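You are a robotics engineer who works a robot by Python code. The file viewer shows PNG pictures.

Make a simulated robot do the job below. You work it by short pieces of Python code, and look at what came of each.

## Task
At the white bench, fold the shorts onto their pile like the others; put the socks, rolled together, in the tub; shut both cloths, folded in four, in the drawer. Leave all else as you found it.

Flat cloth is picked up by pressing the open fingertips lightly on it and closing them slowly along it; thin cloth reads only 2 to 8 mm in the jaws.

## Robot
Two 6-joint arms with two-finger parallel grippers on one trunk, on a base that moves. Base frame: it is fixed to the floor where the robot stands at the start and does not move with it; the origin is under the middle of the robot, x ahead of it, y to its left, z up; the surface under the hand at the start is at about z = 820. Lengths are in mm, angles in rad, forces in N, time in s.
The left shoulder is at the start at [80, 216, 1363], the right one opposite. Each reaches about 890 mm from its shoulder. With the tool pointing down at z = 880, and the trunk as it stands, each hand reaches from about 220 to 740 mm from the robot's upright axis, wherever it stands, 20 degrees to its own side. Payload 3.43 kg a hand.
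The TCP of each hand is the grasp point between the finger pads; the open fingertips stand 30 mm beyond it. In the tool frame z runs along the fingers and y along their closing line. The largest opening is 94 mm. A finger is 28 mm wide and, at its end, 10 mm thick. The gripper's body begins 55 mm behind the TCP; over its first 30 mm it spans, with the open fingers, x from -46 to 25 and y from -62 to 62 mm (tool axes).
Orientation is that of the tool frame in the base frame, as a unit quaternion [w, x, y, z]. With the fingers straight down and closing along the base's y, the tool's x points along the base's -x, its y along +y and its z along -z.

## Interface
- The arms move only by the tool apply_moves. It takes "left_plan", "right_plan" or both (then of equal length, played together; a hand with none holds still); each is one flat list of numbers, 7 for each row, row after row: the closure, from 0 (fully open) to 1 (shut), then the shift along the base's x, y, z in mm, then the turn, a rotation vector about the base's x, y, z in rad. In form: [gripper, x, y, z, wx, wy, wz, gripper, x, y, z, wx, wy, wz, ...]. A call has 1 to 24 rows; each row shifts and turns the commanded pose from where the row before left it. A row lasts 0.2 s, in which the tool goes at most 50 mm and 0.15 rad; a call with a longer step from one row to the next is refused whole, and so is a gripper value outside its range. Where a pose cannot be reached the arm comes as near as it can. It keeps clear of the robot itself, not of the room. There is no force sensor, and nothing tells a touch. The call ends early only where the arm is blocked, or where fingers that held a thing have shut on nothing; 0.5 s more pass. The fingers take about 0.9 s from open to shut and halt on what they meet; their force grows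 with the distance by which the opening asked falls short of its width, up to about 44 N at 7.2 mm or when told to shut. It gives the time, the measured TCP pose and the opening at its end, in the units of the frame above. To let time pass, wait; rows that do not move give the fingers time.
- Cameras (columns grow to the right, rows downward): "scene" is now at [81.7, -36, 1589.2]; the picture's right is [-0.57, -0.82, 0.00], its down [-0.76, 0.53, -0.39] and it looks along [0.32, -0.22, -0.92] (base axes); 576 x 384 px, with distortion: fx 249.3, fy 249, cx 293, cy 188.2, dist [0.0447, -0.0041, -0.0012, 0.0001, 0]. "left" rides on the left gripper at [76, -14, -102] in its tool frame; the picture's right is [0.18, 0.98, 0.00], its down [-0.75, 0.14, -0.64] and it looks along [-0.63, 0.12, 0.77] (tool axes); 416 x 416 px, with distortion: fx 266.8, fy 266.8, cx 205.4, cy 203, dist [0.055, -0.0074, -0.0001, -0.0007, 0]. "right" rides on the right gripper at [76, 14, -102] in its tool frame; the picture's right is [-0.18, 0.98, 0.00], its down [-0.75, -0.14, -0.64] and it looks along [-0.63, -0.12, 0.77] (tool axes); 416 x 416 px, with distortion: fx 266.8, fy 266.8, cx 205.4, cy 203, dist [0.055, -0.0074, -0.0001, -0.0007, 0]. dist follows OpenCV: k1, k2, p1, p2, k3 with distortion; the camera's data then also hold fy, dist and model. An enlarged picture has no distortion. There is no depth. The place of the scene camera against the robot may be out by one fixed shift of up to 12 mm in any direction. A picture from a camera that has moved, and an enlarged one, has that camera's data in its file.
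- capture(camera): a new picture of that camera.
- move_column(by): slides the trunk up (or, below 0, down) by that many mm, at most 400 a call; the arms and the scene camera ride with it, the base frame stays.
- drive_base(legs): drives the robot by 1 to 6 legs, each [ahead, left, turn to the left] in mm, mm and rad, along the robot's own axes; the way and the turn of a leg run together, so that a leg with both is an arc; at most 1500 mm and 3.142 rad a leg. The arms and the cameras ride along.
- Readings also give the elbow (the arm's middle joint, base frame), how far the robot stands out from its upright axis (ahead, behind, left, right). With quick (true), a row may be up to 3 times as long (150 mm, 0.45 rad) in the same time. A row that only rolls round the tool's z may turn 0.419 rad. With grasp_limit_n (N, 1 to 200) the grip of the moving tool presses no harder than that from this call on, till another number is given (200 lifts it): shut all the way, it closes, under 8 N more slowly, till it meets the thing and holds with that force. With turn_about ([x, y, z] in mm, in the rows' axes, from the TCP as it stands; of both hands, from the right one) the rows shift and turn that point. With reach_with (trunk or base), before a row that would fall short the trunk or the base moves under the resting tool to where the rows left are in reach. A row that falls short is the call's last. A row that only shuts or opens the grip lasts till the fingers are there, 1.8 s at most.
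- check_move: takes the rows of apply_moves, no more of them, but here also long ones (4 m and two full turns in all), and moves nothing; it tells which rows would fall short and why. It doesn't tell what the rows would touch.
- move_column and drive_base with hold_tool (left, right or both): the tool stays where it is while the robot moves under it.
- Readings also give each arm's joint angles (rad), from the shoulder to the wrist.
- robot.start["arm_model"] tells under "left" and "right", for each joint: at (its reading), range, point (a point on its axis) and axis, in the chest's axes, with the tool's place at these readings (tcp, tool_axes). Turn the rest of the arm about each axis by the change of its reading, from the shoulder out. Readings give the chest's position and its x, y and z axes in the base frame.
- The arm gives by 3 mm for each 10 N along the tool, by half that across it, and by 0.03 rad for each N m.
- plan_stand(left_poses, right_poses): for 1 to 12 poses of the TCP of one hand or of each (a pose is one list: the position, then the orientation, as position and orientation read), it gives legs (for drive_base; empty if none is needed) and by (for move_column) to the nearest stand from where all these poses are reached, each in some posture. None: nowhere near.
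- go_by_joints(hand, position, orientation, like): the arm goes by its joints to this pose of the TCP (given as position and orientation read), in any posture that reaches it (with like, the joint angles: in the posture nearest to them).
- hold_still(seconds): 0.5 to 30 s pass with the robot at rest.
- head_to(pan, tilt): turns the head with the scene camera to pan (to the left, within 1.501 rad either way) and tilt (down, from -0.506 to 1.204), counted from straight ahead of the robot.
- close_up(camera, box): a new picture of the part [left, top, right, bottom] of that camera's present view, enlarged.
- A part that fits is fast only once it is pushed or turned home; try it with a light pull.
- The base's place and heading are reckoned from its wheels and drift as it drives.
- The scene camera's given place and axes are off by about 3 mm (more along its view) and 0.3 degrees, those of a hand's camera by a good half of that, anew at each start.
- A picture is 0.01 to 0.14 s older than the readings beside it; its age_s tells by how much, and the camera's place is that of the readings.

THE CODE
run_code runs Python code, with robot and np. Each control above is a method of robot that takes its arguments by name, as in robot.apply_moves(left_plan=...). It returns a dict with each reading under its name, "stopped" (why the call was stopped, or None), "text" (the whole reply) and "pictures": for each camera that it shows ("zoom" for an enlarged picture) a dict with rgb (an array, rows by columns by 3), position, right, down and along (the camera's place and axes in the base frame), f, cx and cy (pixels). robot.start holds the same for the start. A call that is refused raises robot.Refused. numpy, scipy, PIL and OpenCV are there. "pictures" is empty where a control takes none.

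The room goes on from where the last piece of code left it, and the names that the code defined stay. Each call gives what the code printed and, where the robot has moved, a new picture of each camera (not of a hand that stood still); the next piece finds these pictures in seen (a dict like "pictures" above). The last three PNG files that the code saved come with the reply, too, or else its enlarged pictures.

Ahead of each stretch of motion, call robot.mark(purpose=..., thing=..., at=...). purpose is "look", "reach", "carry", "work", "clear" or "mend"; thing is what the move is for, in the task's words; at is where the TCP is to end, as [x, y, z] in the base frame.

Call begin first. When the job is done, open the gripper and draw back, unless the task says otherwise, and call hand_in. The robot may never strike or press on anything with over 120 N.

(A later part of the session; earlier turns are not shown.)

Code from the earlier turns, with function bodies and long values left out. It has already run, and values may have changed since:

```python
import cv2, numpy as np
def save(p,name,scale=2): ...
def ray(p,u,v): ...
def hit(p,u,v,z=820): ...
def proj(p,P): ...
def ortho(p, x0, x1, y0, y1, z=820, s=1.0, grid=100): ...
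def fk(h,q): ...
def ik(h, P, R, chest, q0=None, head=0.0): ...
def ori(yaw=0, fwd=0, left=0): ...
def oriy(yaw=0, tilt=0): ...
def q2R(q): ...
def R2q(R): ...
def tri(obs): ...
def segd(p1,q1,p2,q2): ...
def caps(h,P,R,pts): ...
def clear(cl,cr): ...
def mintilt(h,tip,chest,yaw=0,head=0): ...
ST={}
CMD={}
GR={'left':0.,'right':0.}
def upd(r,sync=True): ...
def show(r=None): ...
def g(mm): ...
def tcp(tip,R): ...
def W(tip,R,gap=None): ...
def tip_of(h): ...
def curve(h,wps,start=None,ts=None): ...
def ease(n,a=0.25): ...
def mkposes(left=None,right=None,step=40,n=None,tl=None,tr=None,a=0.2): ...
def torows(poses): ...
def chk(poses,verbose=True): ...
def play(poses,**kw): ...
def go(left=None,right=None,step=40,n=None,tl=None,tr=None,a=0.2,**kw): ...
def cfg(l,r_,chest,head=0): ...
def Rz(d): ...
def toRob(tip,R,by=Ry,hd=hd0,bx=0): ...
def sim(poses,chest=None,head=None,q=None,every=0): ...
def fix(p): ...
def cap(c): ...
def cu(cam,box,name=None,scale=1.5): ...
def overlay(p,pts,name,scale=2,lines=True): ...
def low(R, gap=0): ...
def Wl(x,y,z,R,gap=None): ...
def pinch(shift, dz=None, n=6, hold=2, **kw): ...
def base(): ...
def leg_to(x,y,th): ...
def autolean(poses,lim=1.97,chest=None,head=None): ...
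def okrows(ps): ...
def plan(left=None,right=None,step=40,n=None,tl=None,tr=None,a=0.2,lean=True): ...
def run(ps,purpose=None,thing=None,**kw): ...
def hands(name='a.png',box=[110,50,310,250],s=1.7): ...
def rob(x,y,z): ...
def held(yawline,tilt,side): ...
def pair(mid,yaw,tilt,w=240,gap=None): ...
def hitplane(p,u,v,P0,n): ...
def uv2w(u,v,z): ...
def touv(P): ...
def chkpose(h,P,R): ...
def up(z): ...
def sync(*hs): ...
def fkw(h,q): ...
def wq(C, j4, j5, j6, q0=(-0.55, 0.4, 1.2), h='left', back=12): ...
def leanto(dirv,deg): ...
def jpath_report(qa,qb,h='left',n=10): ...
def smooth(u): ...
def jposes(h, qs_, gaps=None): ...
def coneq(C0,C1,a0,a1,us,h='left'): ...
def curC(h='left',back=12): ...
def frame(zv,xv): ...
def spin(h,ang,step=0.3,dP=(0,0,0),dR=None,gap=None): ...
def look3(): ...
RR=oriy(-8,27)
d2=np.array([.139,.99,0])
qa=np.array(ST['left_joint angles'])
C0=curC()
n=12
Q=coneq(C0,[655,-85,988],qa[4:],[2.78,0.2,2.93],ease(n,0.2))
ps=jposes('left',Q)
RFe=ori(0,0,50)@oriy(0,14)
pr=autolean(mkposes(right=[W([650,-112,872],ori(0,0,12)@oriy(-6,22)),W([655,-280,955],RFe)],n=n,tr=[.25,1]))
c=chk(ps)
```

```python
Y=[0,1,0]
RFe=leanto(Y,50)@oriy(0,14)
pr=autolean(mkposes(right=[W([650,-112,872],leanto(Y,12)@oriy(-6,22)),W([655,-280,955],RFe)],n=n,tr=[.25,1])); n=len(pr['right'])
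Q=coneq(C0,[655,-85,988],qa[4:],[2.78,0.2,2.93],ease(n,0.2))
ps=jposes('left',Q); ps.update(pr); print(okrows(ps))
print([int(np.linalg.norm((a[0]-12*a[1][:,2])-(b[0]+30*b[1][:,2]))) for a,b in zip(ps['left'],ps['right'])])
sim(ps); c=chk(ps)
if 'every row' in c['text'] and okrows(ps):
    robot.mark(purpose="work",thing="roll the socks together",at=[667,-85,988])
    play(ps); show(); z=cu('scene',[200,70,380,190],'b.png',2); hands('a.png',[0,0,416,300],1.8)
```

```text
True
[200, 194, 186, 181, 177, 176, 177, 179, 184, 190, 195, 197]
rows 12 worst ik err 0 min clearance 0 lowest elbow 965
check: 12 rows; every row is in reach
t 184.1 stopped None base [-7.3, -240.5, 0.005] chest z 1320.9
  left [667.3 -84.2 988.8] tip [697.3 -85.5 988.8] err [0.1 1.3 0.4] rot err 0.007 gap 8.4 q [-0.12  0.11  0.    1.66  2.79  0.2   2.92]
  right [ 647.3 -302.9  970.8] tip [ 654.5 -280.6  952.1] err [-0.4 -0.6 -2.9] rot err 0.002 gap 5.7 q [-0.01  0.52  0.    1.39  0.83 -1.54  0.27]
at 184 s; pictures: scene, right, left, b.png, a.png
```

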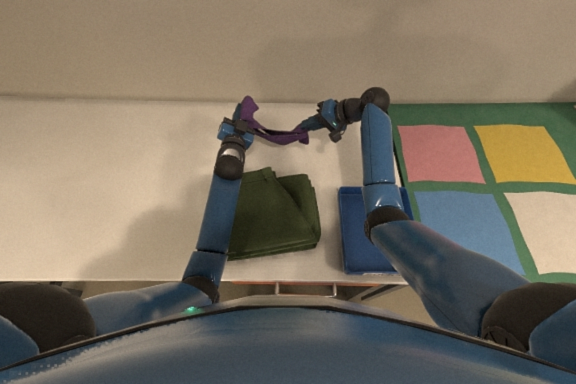

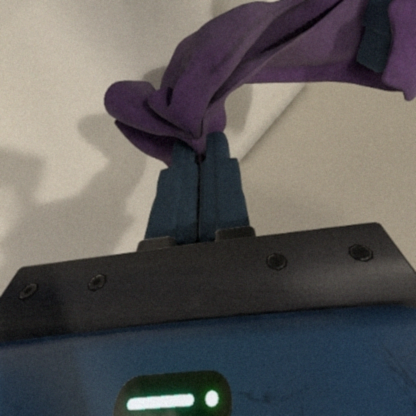

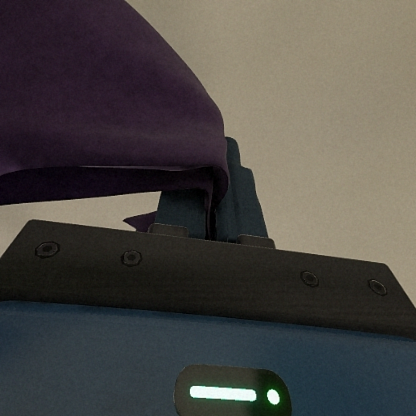

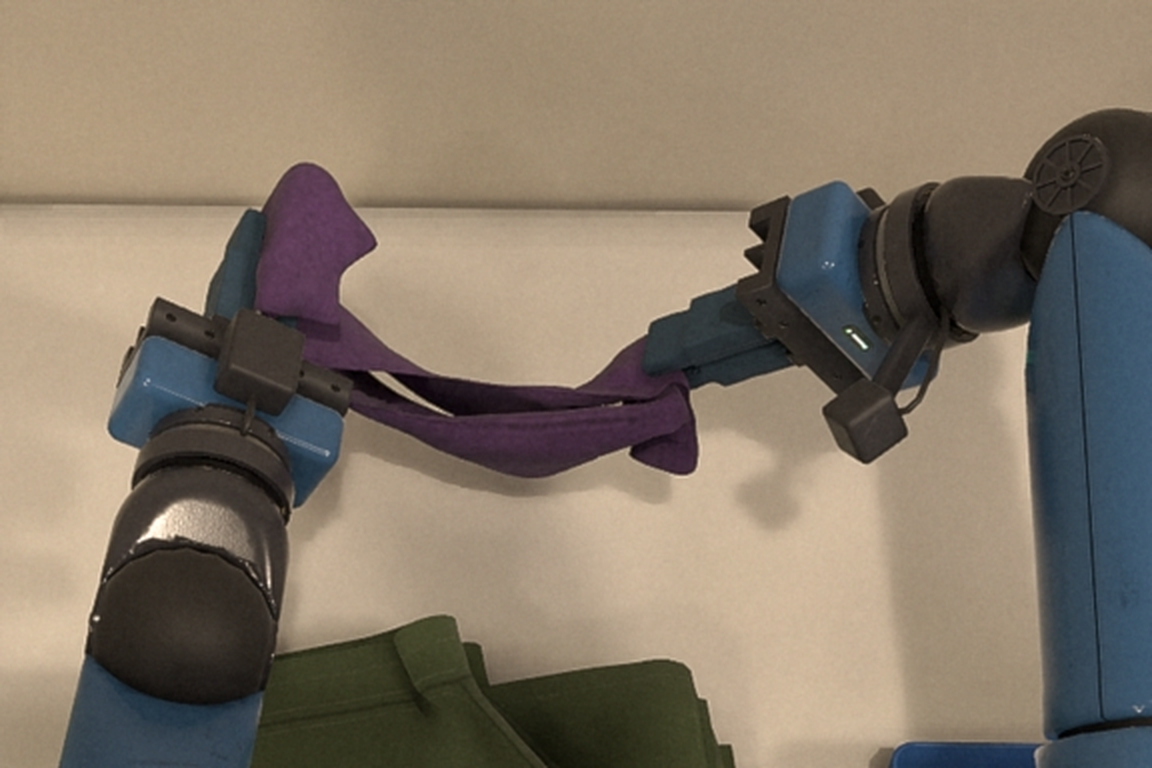

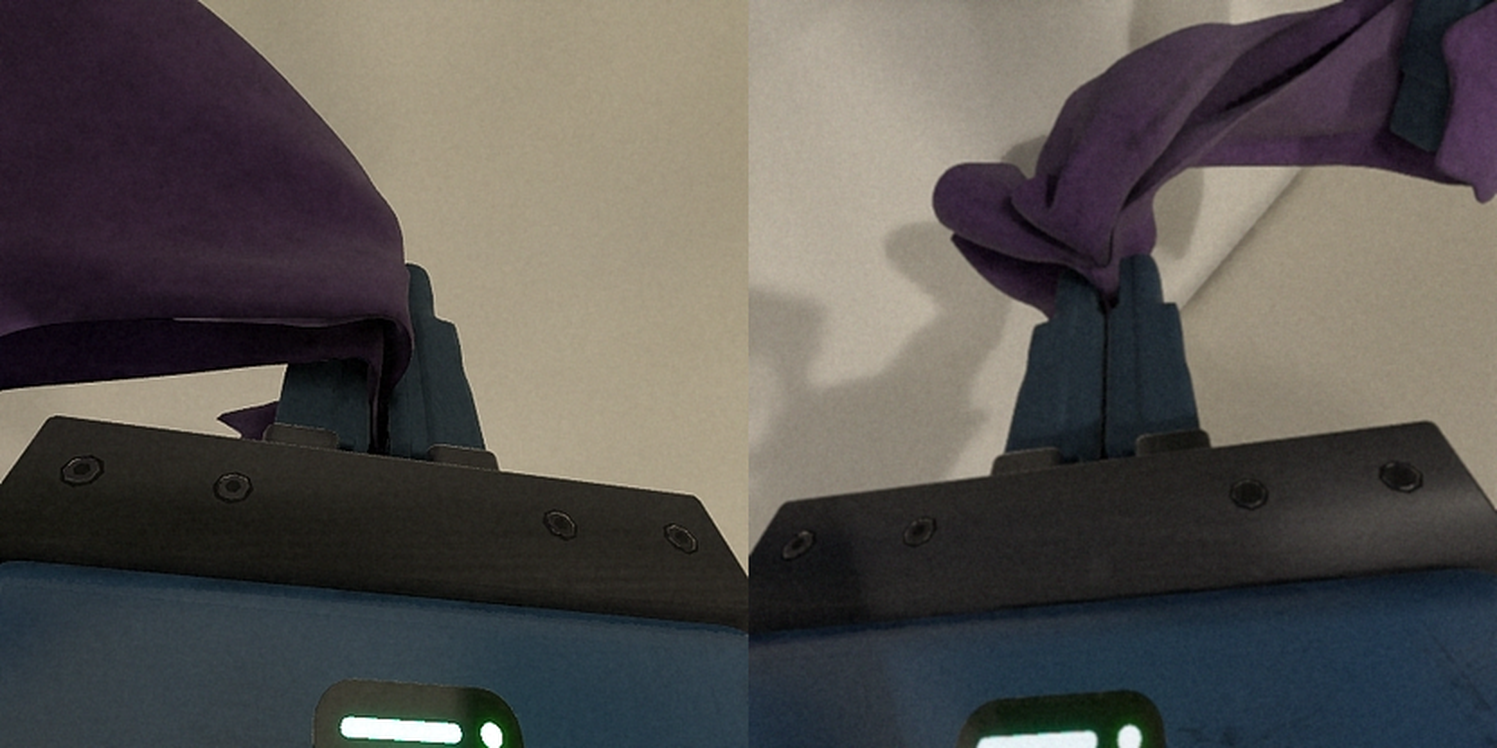

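```python
sync()
P,R_=CMD['left']
play({'left':[(P,R_,1.0)]*2},grasp_limit_n=1.5); show()
t0=tip_of('right')
ps=plan(right=[W(t0+np.array([8,-42,-8]),CMD['right'][1])],n=5,lean=False); play(ps); show()
z=cu('scene',[200,70,380,190],'b.png',2); hands('a.png',[0,0,416,300],1.8)
```

```text
t 185.4 stopped None base [-7.3, -240.5, 0.005] chest z 1320.9
  left [668.1 -84.4 987.7] tip [698.1 -85.7 987.7] err [ 0.8 -0.2 -1.1] rot err 0.0 gap 9.9 q [-0.12  0.11  0.    1.65  2.79  0.2   2.93]
  right [ 647.3 -303.1  970.4] tip [ 654.5 -280.9  951.6] err [ 0.  -0.2 -0.4] rot err 0.002 gap 5.7 q [-0.01  0.52  0.    1.4   0.83 -1.54  0.27]
t 187.1 stopped None base [-7.3, -240.5, 0.005] chest z 1320.9
  left [667.8 -84.9 988. ] tip [697.8 -86.2 987.9] err [ 0.5 -0.7 -0.8] rot err 0.003 gap 10.5 q [-0.12  0.11  0.    1.66  2.79  0.21  2.93]
  right [ 655.4 -343.8  962. ] tip [ 662.7 -321.5  943.3] err [ 0.1  1.1 -0.8] rot err 0.003 gap 5.9 q [ 0.07  0.55  0.    1.33  0.86 -1.57  0.2 ]
at 188 s; pictures: scene, right, b.png, a.png
```

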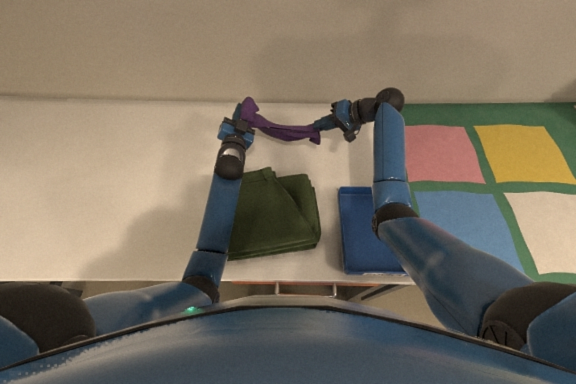

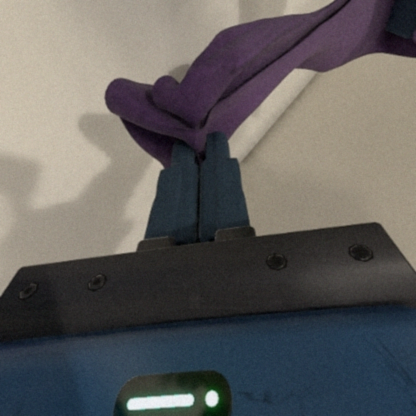

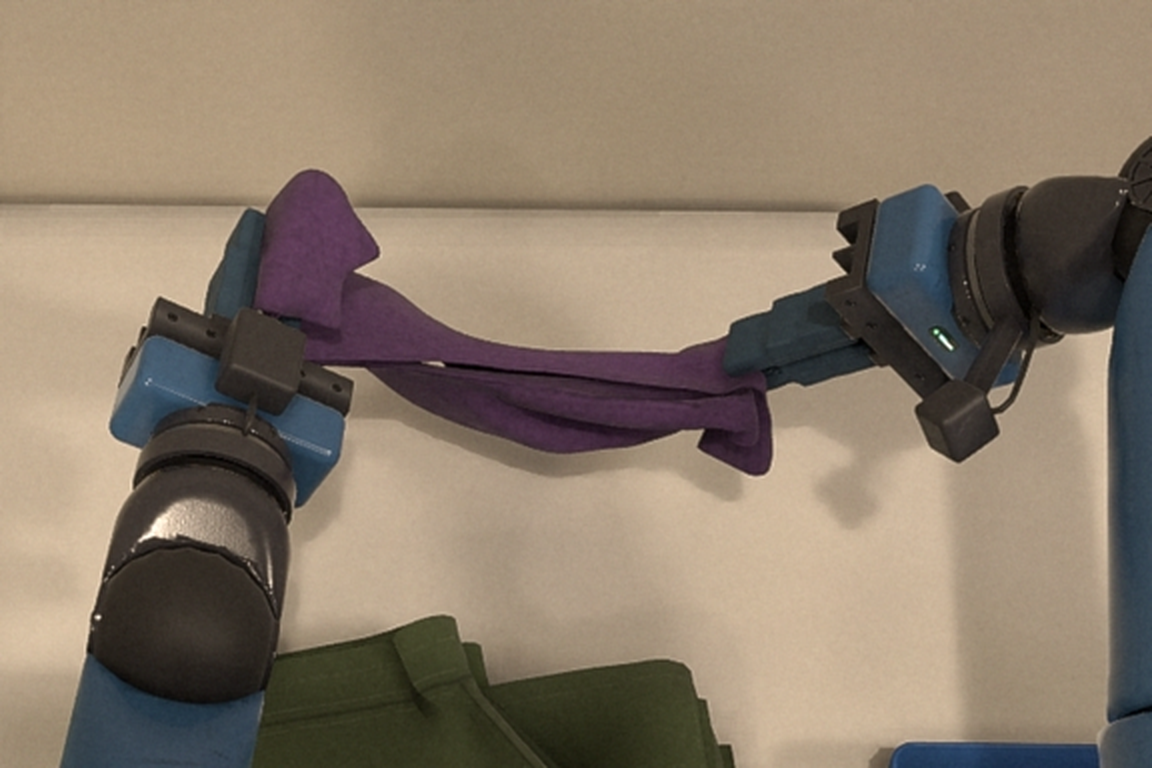

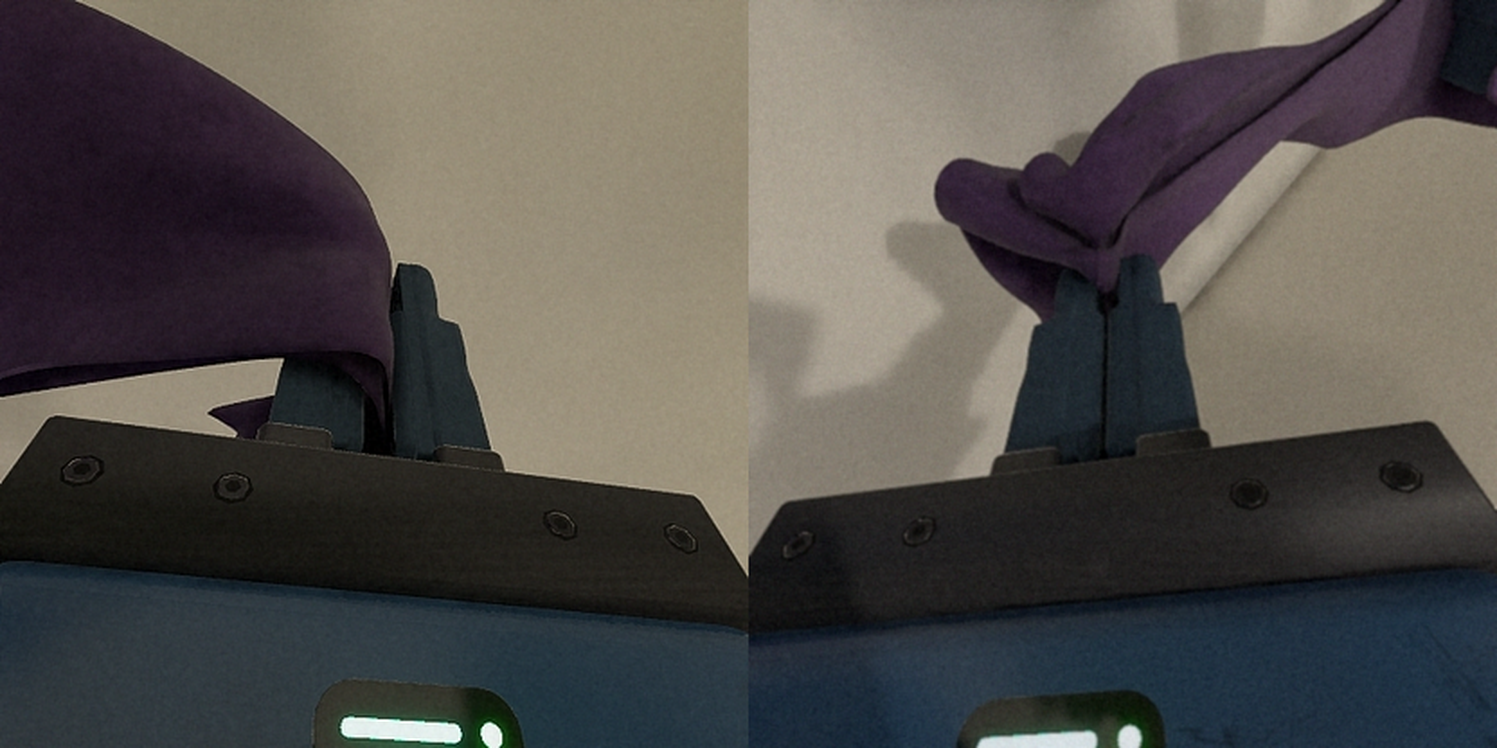

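```python
t0=tip_of('right')
ps=plan(right=[W(t0+np.array([2,-20,-6]),CMD['right'][1])],n=4,lean=False); play(ps); show()
z=cu('scene',[225,85,285,145],'b.png',1.5); hands('a.png',[0,0,416,300],1.8)
```

```text
STOPPED: stopped in row 4 (right hand): the held thing left the tool; the commanded pose is now the measured one
time: 191.6
left_position: [668.2, -84.6, 988.1]
left_orientation: [0.682, 0.211, 0.676, 0.181]
left_finger_gap: 10.5
left_joint angles: [-0.117, 0.11, 0.0, 1.653, 2.801, 0.208, 2.915]
left_elbow: [146.0, -40.0, 965.0]
right_position: [657.5, -365.1, 955.8]
right_orientation: [0.108, 0.049, 0.899, 0.421]
right_finger_gap: 0.0
right_joint angles: [0.108, 0.557, 0.0, 1.288, 0.873, -1.587, 0.143]
right_elbow: [295.0, -486.0, 1033.0]
right joints allow a turn about the tool's z of: [2.793, -3.142]
trunk travel left (down, up): [-652.0, 188.0]
robot x, y, heading: [-7.3, -240.5, 0.005]
stands out: [710.0, 400.0, 350.0, 380.0]
chest position: [-8.0, -247.4, 1320.9]
chest axes: [[1.0, 0.0052, -0.0003], [-0.0052, 1.0, 0.0], [0.0003, 0.0, 1.0]]
head pan, tilt: [0.002, 1.051]
stopped in row 4 (right hand): the held thing left the tool; the commanded pose is now the measured one
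Traceback (most recent call last):
  File "code79", line 3, in <module>
    ps=plan(right=[W(t0+np.array([2,-20,-6]),CMD['right'][1])],n=4,lean=False); play(ps); show()
                                                                                ~~~~^^^^
  File "code8", line 70, in play
    print('STOPPED:',r['stopped']); print(r['text']); upd(r); raise RuntimeError('stopped')
                                                              ^^^^^^^^^^^^^^^^^^^^^^^^^^^^^
RuntimeError: stopped
at 192 s; pictures: scene, right
```

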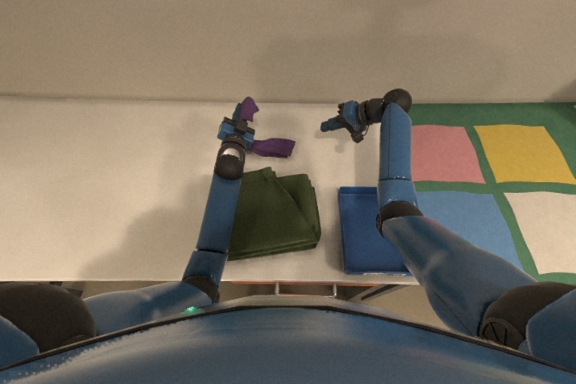

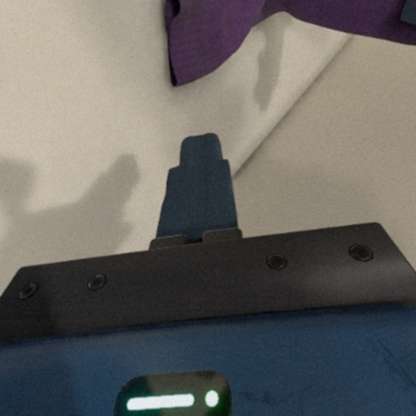

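```python
z=cu('scene',[200,80,350,180],'b.png',2); R=cap('right'); hands('a.png',[0,0,416,300],1.8)
save(np.concatenate([ortho(z,560,800,-320,-40,z=824,s=2.7,grid=50),ortho(R,560,800,-320,-40,z=824,s=2.7,grid=50)],1),'c.png',1)
```

```text
at 194 s; pictures: b.png, a.png, c.png
```

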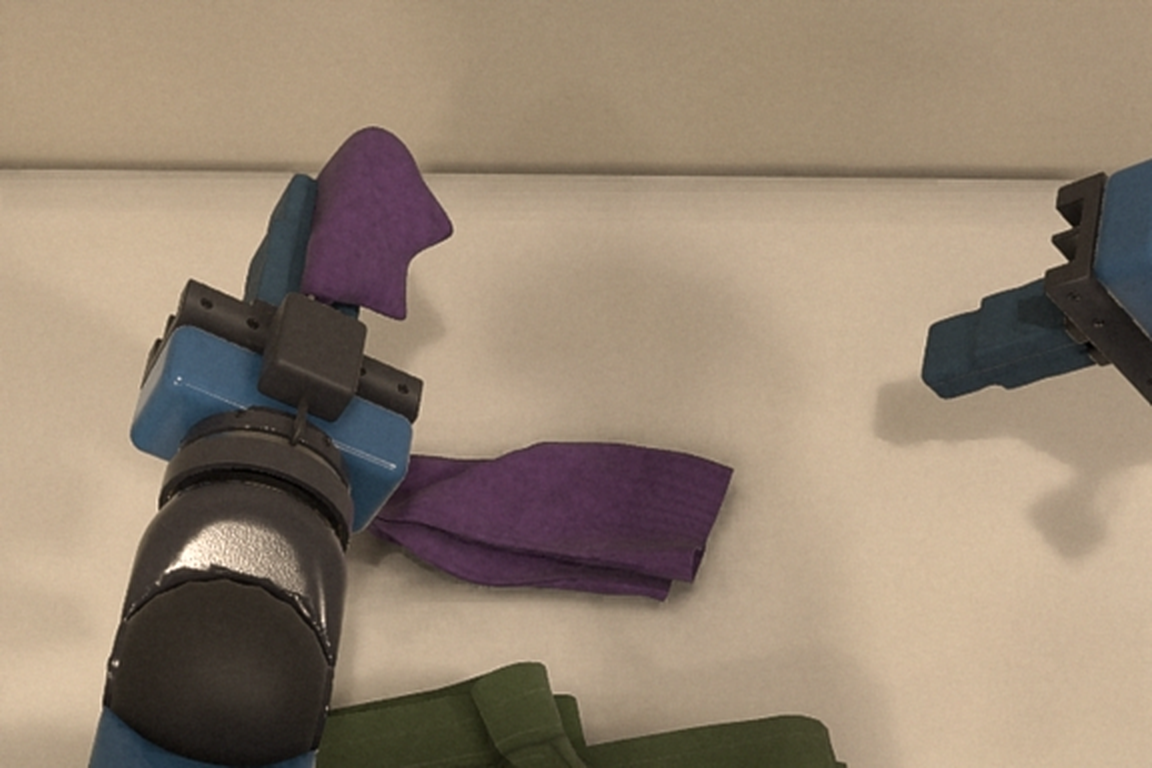

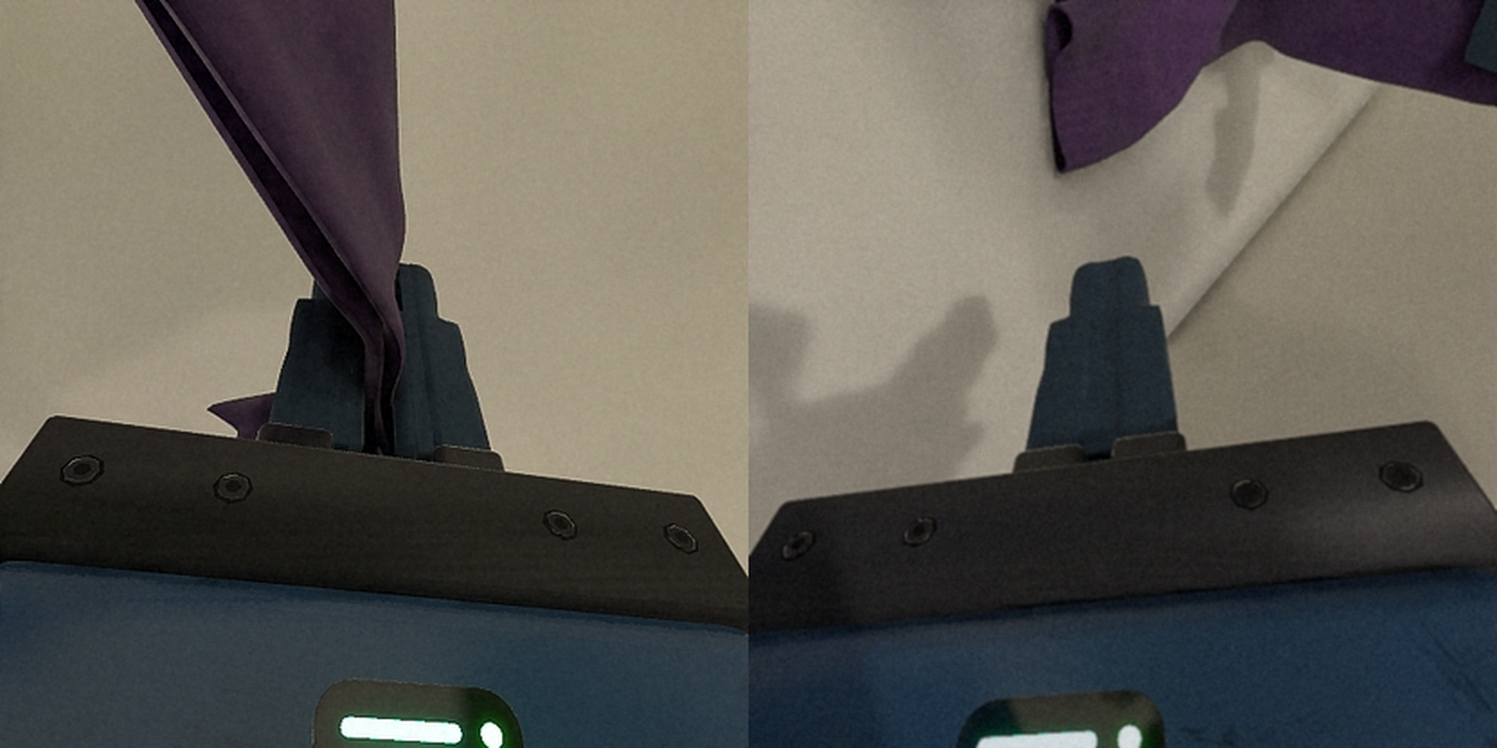

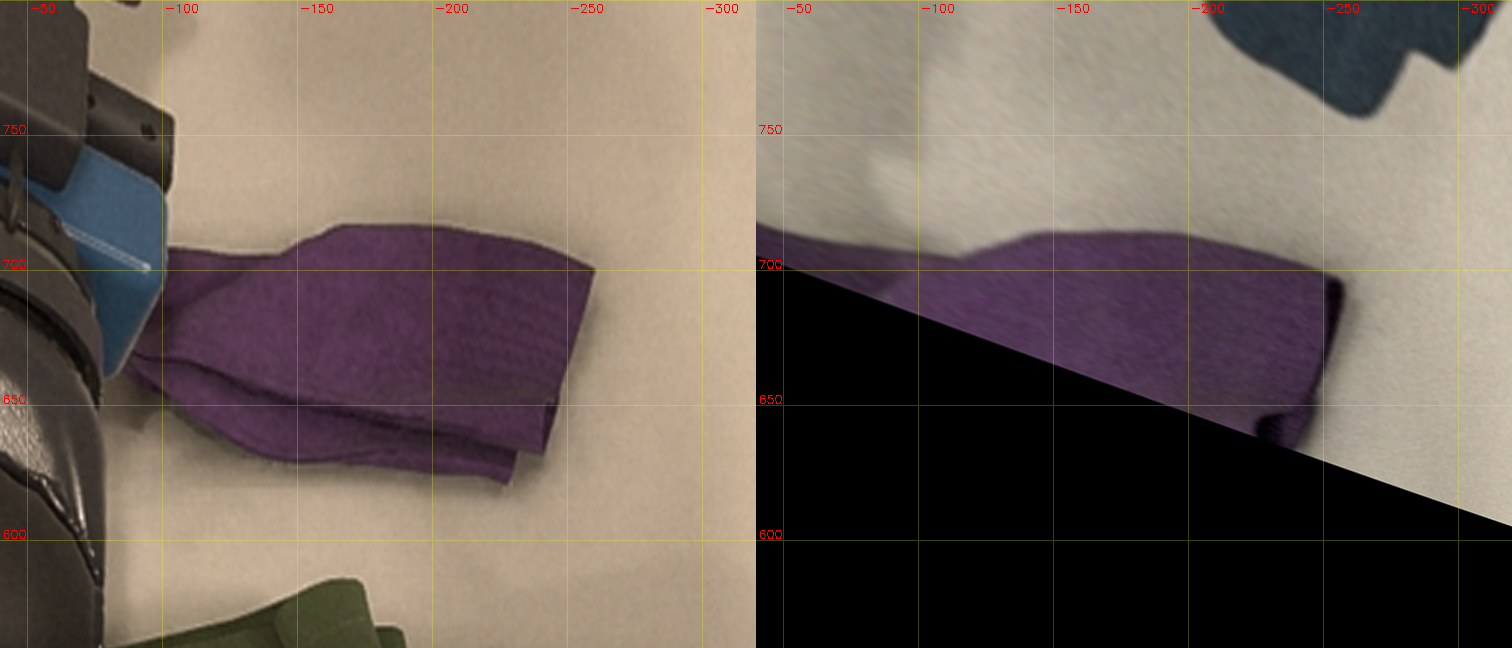

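```python
sync(); GR['right']=1.0; qa=np.array(ST['left_joint angles']); C0=curC()
RR=oriy(-8,16)
cfg(None,Wl(668,-203,821,RR),ST['chest position'])
pr=autolean(mkposes(right=[W([660,-260,895],leanto(Y,18)@oriy(-5,15),46),Wl(665,-208,850,RR,46)],step=32)); n=len(pr['right'])
Q=coneq(C0,[662,-20,932],qa[4:],[2.78,0.2,2.93],ease(n,0.2))
ps=jposes('left',Q); ps.update(pr); print(okrows(ps)); P,R_,_=ps['left'][-1]; print('cam',(P+R_@[76,-14,-102]).round())
sim(ps); c=chk(ps)
if 'every row' in c['text'] and okrows(ps):
    robot.mark(purpose="mend",thing="both socks' cuffs",at=[660,-203,850])
    play(ps,grasp_limit_n=200); show(); R=cap('right')
    save(ortho(R,580,760,-300,-100,z=824,s=4,grid=20),'c.png',1)
```

```text
right 0.0 [-0.47  0.77  0.81 -0.16 -1.35  0.63] clear 
True
cam [563.   3. 871.]
rows 12 worst ik err 0 min clearance 40 lowest elbow 965
check: 12 rows; every row is in reach
t 199.0 stopped None base [-7.3, -240.5, 0.005] chest z 1320.9
  left [674.2 -19.5 930. ] tip [704.  -17.7 926.7] err [ 0.5 -0.1 -0.3] rot err 0.006 gap 8.4 q [-0.01  0.12  0.    1.52  2.82  0.19  2.9 ]
  right [ 656.3 -206.5  882.4] tip [ 664.5 -207.7  853.6] err [-0.5  0.3 -0.3] rot err 0.005 gap 46.0 q [-0.46  0.74  0.    0.96 -0.16 -1.47  0.6 ]
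at 199 s; pictures: scene, right, left, c.png
```

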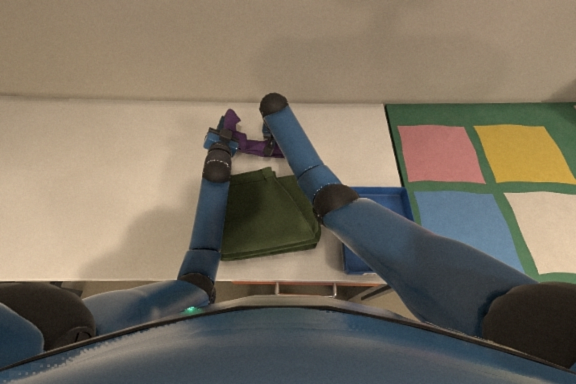

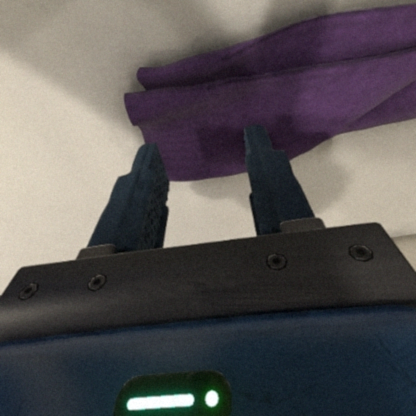

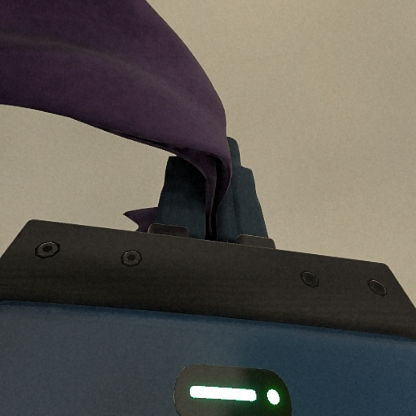

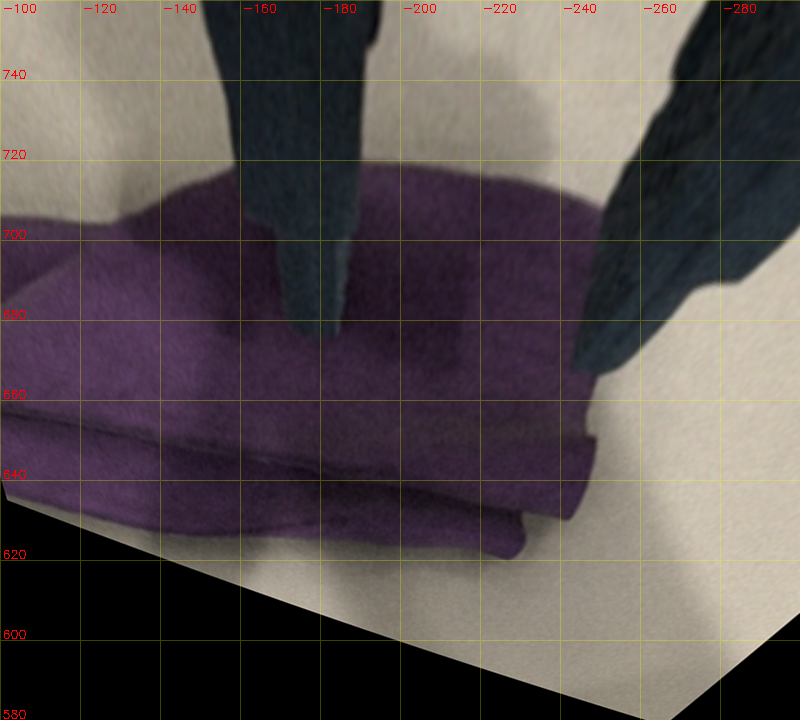

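```python
sync()
ps=plan(right=[Wl(670,-207,820.3,RR,43)],n=3,lean=False); run(ps)
pinch({'right':8*d2},n=7,hold=4); show()
z=cu('right',[90,30,330,270],'a.png',2)
```

```text
rows 3 worst ik err 0 min clearance 37 lowest elbow 966
check: 3 rows; every row is in reach
t 200.0 stopped None base [-7.3, -240.5, 0.005] chest z 1321.1
  left [672.8 -19.7 931.1] tip [702.6 -17.9 927.9] err [-1.4 -0.2  1.1] rot err 0.002 gap 8.4 q [-0.01  0.12  0.    1.52  2.81  0.19  2.9 ]
  right [ 662.1 -205.8  856.8] tip [ 670.3 -207.   828. ] err [0.3 0.  3.8] rot err 0.005 gap 42.8 q [-0.46  0.77  0.    0.82 -0.16 -1.35  0.62]
t 202.3 stopped None base [-7.3, -240.5, 0.005] chest z 1320.9
  left [673.5 -19.7 930.7] tip [703.3 -17.9 927.5] err [-0.7 -0.2  0.7] rot err 0.003 gap 8.4 q [-0.01  0.12  0.    1.52  2.82  0.19  2.9 ]
  right [ 663.9 -198.5  857. ] tip [ 672.3 -199.6  828.2] err [ 1.  -0.6  4. ] rot err 0.009 gap 6.5 q [-0.47  0.78  0.    0.79 -0.17 -1.34  0.64]
at 202 s; pictures: scene, right, a.png
```

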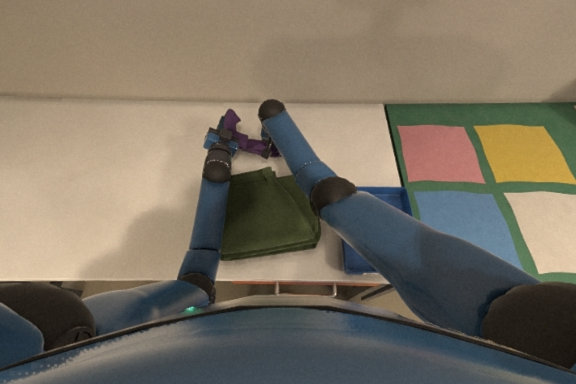

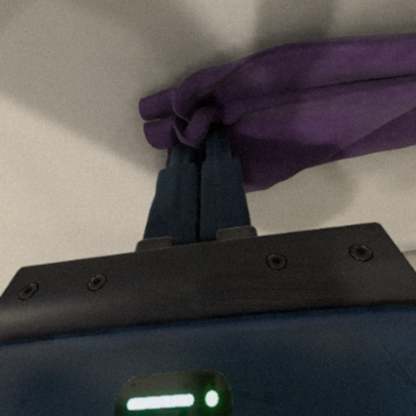

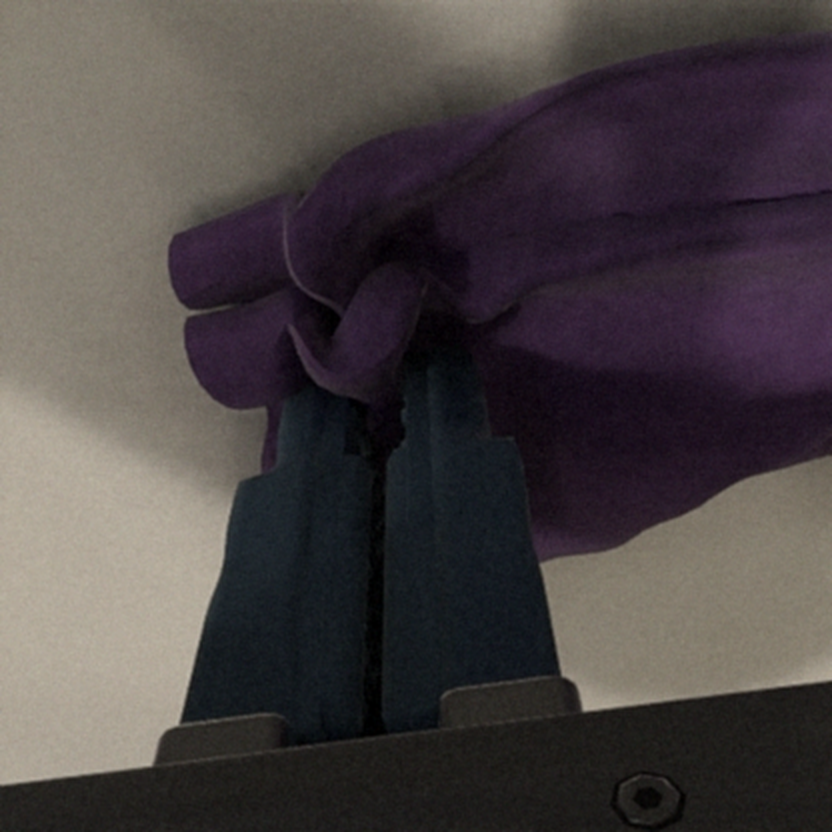

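```python
sync('left'); qa=np.array(ST['left_joint angles']); C0=curC()
pr=autolean(mkposes(right=[W([668,-222,858],leanto(Y,14)@oriy(-6,15)),W([660,-300,905],RFe)],step=26,tr=[.3,1])); n=len(pr['right'])
Q=coneq(C0,[655,-65,988],qa[4:],[2.78,0.2,2.92],ease(n,0.2))
ps=jposes('left',Q); ps.update(pr); print(okrows(ps))
print([int(np.linalg.norm((a[0]-12*a[1][:,2])-(b[0]+30*b[1][:,2]))) for a,b in zip(ps['left'],ps['right'])])
sim(ps); c=chk(ps)
if 'every row' in c['text'] and okrows(ps):
    robot.mark(purpose="work",thing="roll the socks together",at=[667,-65,988])
    play(ps); show()
    P,R_=CMD['left']; play({'left':[(P,R_,g(13.5))]}); show()
    z=cu('scene',[200,70,380,190],'b.png',2); hands('a.png',[0,0,416,300],1.8)
```

```text
True
[208, 207, 207, 207, 209, 212, 216, 220, 225, 231, 237, 244, 248, 249]
rows 14 worst ik err 0 min clearance 32 lowest elbow 965
check: 14 rows; every row is in reach
t 205.5 stopped None base [-7.3, -240.4, 0.005] chest z 1320.9
  left [668.2 -64.2 988.2] tip [698.2 -64.4 988.2] err [ 0.4  0.6 -0.6] rot err 0.007 gap 8.6 q [-0.09  0.1   0.    1.66  2.76  0.21  2.94]
  right [ 653.9 -322.3  923.5] tip [ 661.1 -299.9  904.8] err [ 1.2 -0.  -0.2] rot err 0.007 gap 6.1 q [ 0.03  0.52  0.    1.25  0.86 -1.47  0.14]
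t 206.8 stopped None base [-7.3, -240.5, 0.005] chest z 1320.9
  left [667.9 -64.3 988.9] tip [697.9 -64.5 988.8] err [0.1 0.5 0.1] rot err 0.005 gap 13.7 q [-0.09  0.1   0.    1.66  2.77  0.21  2.93]
  right [ 654.1 -322.6  923.8] tip [ 661.3 -300.3  905. ] err [ 1.4 -0.3  0.1] rot err 0.004 gap 4.6 q [ 0.03  0.52  0.    1.25  0.85 -1.48  0.14]
at 207 s; pictures: scene, right, left, b.png, a.png
```

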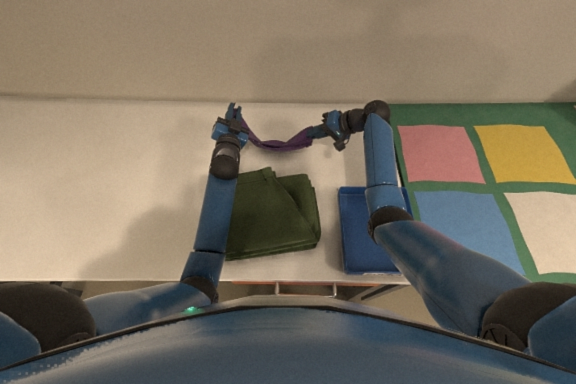

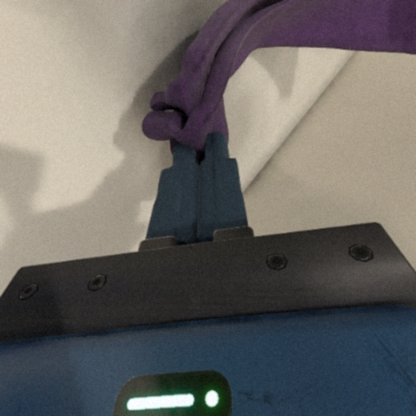

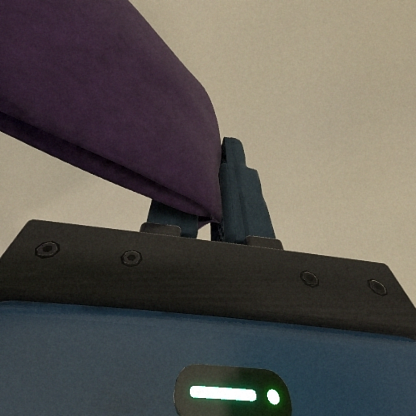

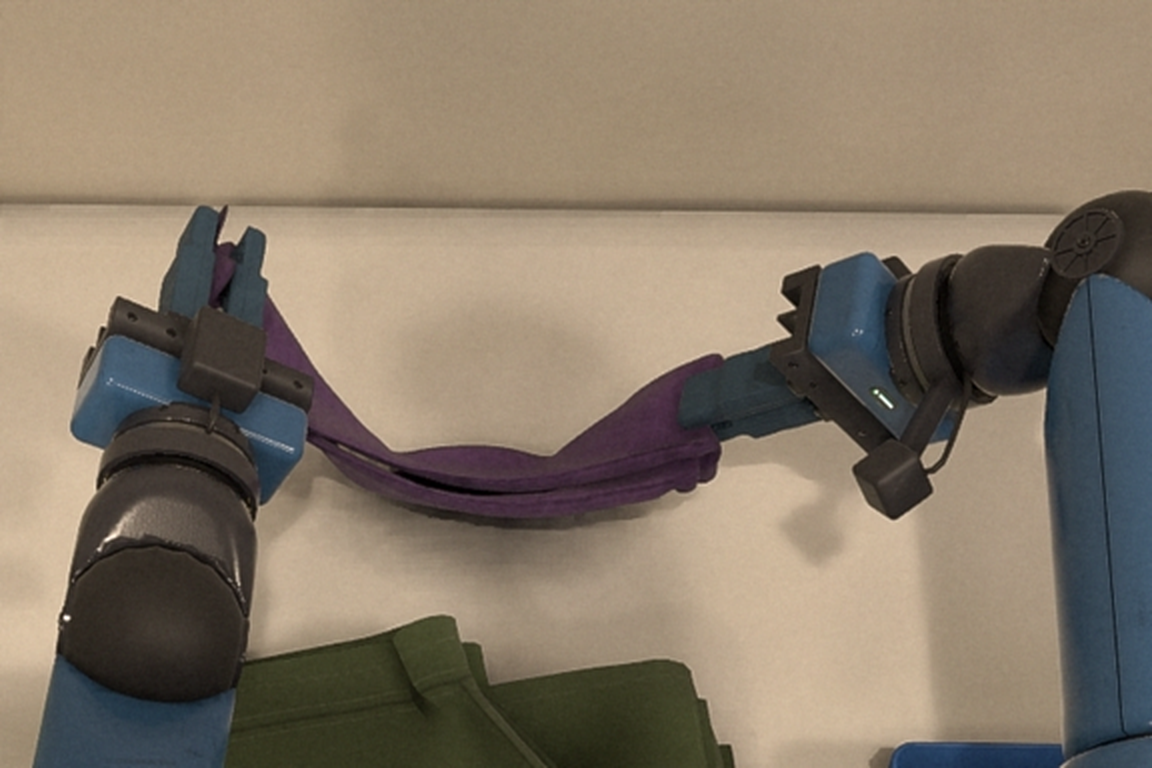

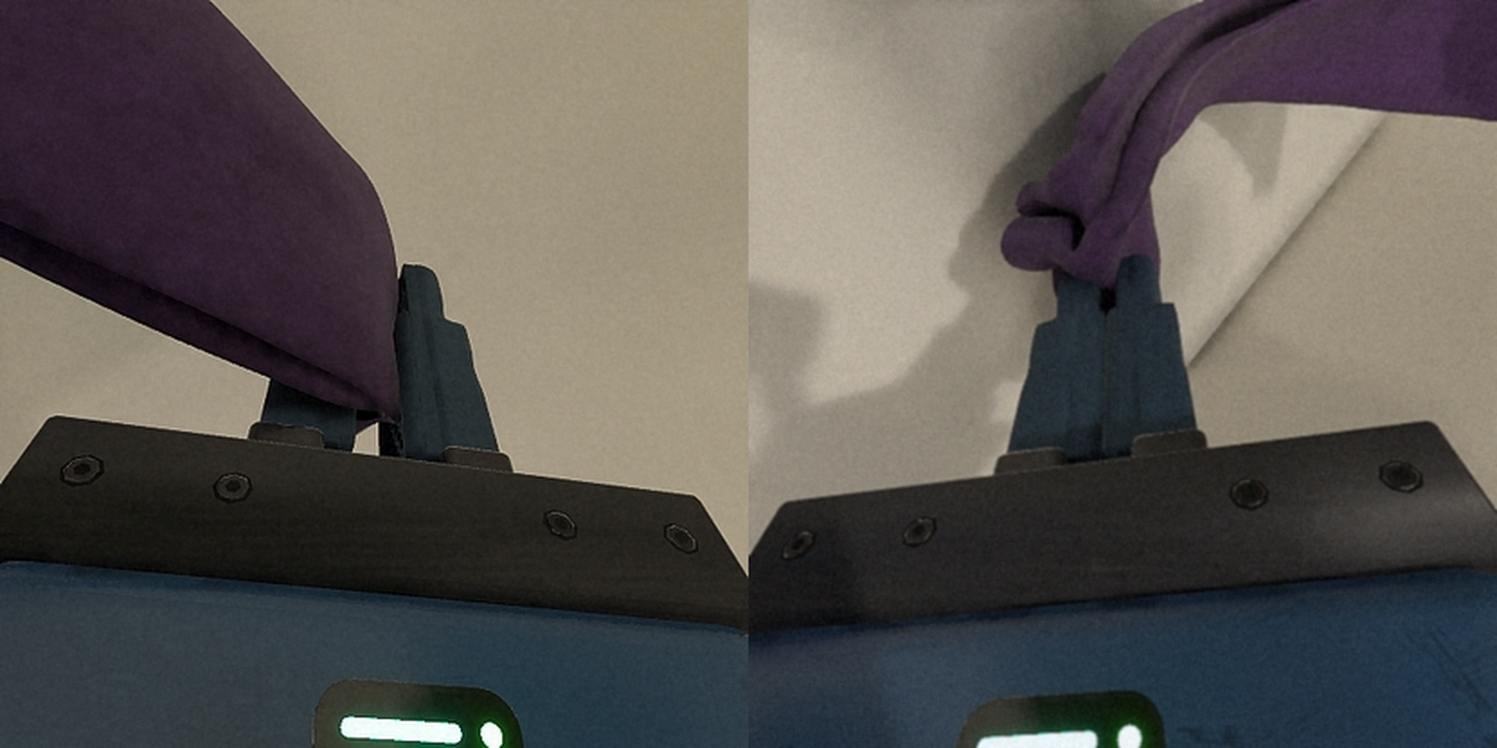

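```python
P,R_=CMD['left']; play({'left':[(P,R_,1.0)]*2}); show()
z=cu('scene',[215,92,260,137],'b.png',1.5); cu('left',[130,100,280,250],'a.png',2);
```

```text
t 207.9 stopped None base [-7.3, -240.5, 0.005] chest z 1320.9
  left [668.2 -64.1 988.2] tip [698.2 -64.3 988.2] err [ 0.4  0.7 -0.6] rot err 0.006 gap 7.6 q [-0.09  0.1   0.    1.66  2.76  0.21  2.94]
  right [ 654.  -322.6  923.8] tip [ 661.2 -300.3  905. ] err [ 1.3 -0.3  0.1] rot err 0.006 gap 4.6 q [ 0.03  0.52  0.    1.25  0.85 -1.48  0.14]
at 208 s; pictures: scene, left, b.png, a.png
```

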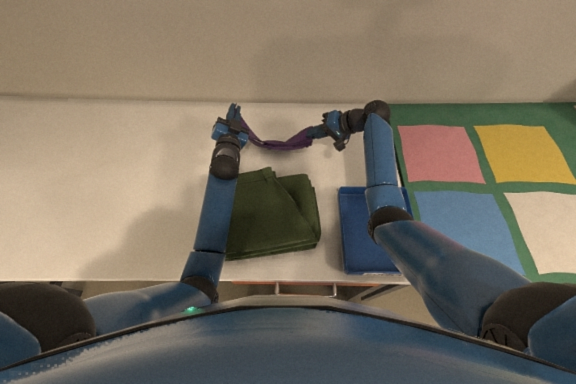

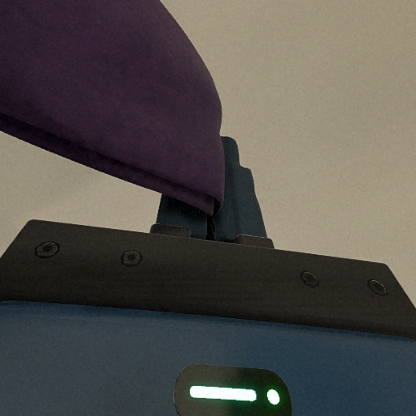

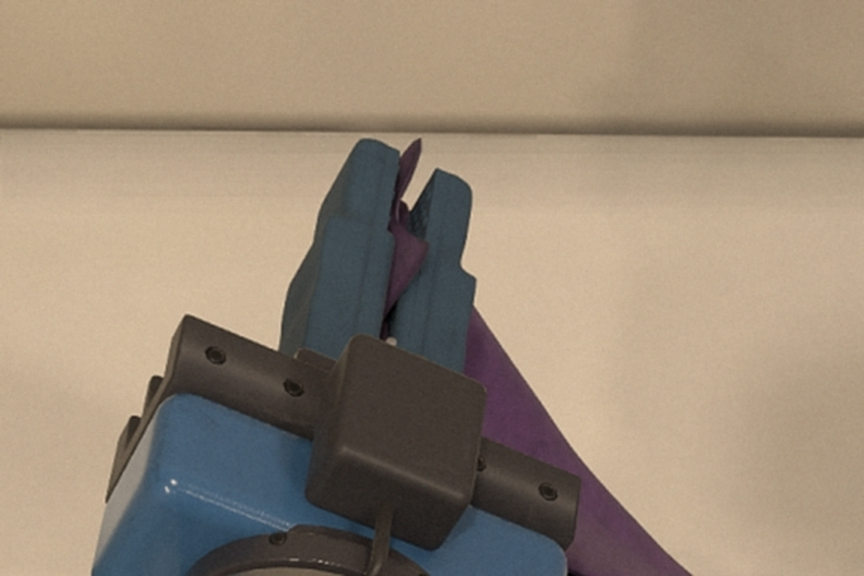

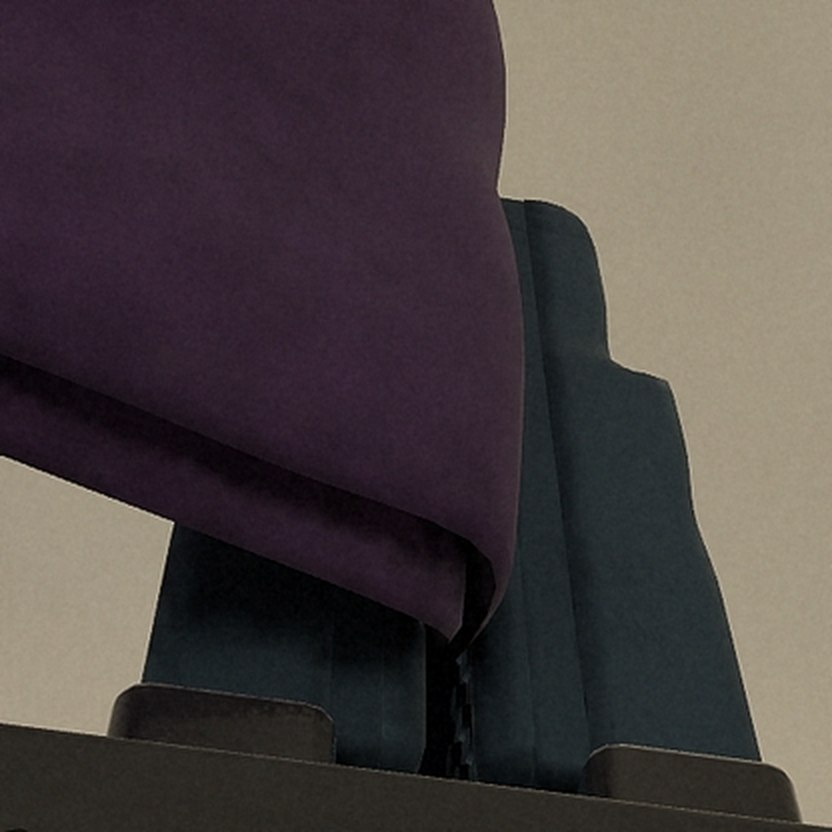

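```python
def windstage(dth,C1,Ftips,FRs=None,n=14,j5=0.17,tr=None):
    sync('left'); qa=np.array(ST['left_joint angles']); C0=curC()
    tot=qa[4]+qa[6]-np.radians(dth); a1=[tot*2.78/5.72,j5,tot*2.94/5.72]
    pr=mkposes(right=[W(t,(FRs[i] if FRs else CMD['right'][1])) for i,t in enumerate(Ftips)],n=n,a=0.15,tr=tr); n=len(pr['right'])
    Q=coneq(C0,C1,qa[4:],a1,ease(n,0.15)); ps=jposes('left',Q); ps.update(pr)
    print('D',[int(np.linalg.norm(np.cross((b[0]+30*b[1][:,2])-a[0],a[1][:,2]))) for a,b in zip(ps['left'],ps['right'])])
    print('axial',[int(((b[0]+30*b[1][:,2])-a[0])@a[1][:,2]) for a,b in zip(ps['left'],ps['right'])])
    print('lowest cam',round(min((P+R_@[76,-14,-102])[2] for P,R_,_ in ps['left'])),'end axis',ps['left'][-1][1][:,2].round(2))
    sim(ps); c=chk(ps); return ps,'every row' in c['text']
ps,ok=windstage(170,[655,-70,1005],[[672,-306,968]],n=14)
if ok:
    play(ps,quick=True); show(); z=cu('scene',[200,70,380,190],'b.png',2); hands('a.png',[0,0,416,300],1.8)
```

```text
D [249, 249, 247, 246, 245, 244, 243, 242, 241, 241, 240, 239, 239, 239]
axial [-7, -9, -12, -14, -16, -17, -18, -19, -18, -18, -16, -14, -13, -12]
lowest cam 919 end axis [0.98 0.05 0.17]
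rows 14 worst ik err 0 min clearance 153 lowest elbow 965
check: 14 rows; every row is in reach
t 213.1 stopped None base [-7.3, -240.5, 0.005] chest z 1320.9
  left [ 667.   -71.1 1007.3] tip [ 696.5  -69.8 1012.5] err [ 0.  -1.5  0.7] rot err 0.004 gap 7.8 q [-0.13  0.11  0.    1.59  1.33  0.17  1.4 ]
  right [ 665.3 -327.4  987. ] tip [ 672.5 -305.   968.3] err [0.6 0.9 0.3] rot err 0.008 gap 4.6 q [ 0.04  0.59  0.    1.33  0.85 -1.58  0.25]
at 214 s; pictures: scene, right, left, b.png, a.png
```

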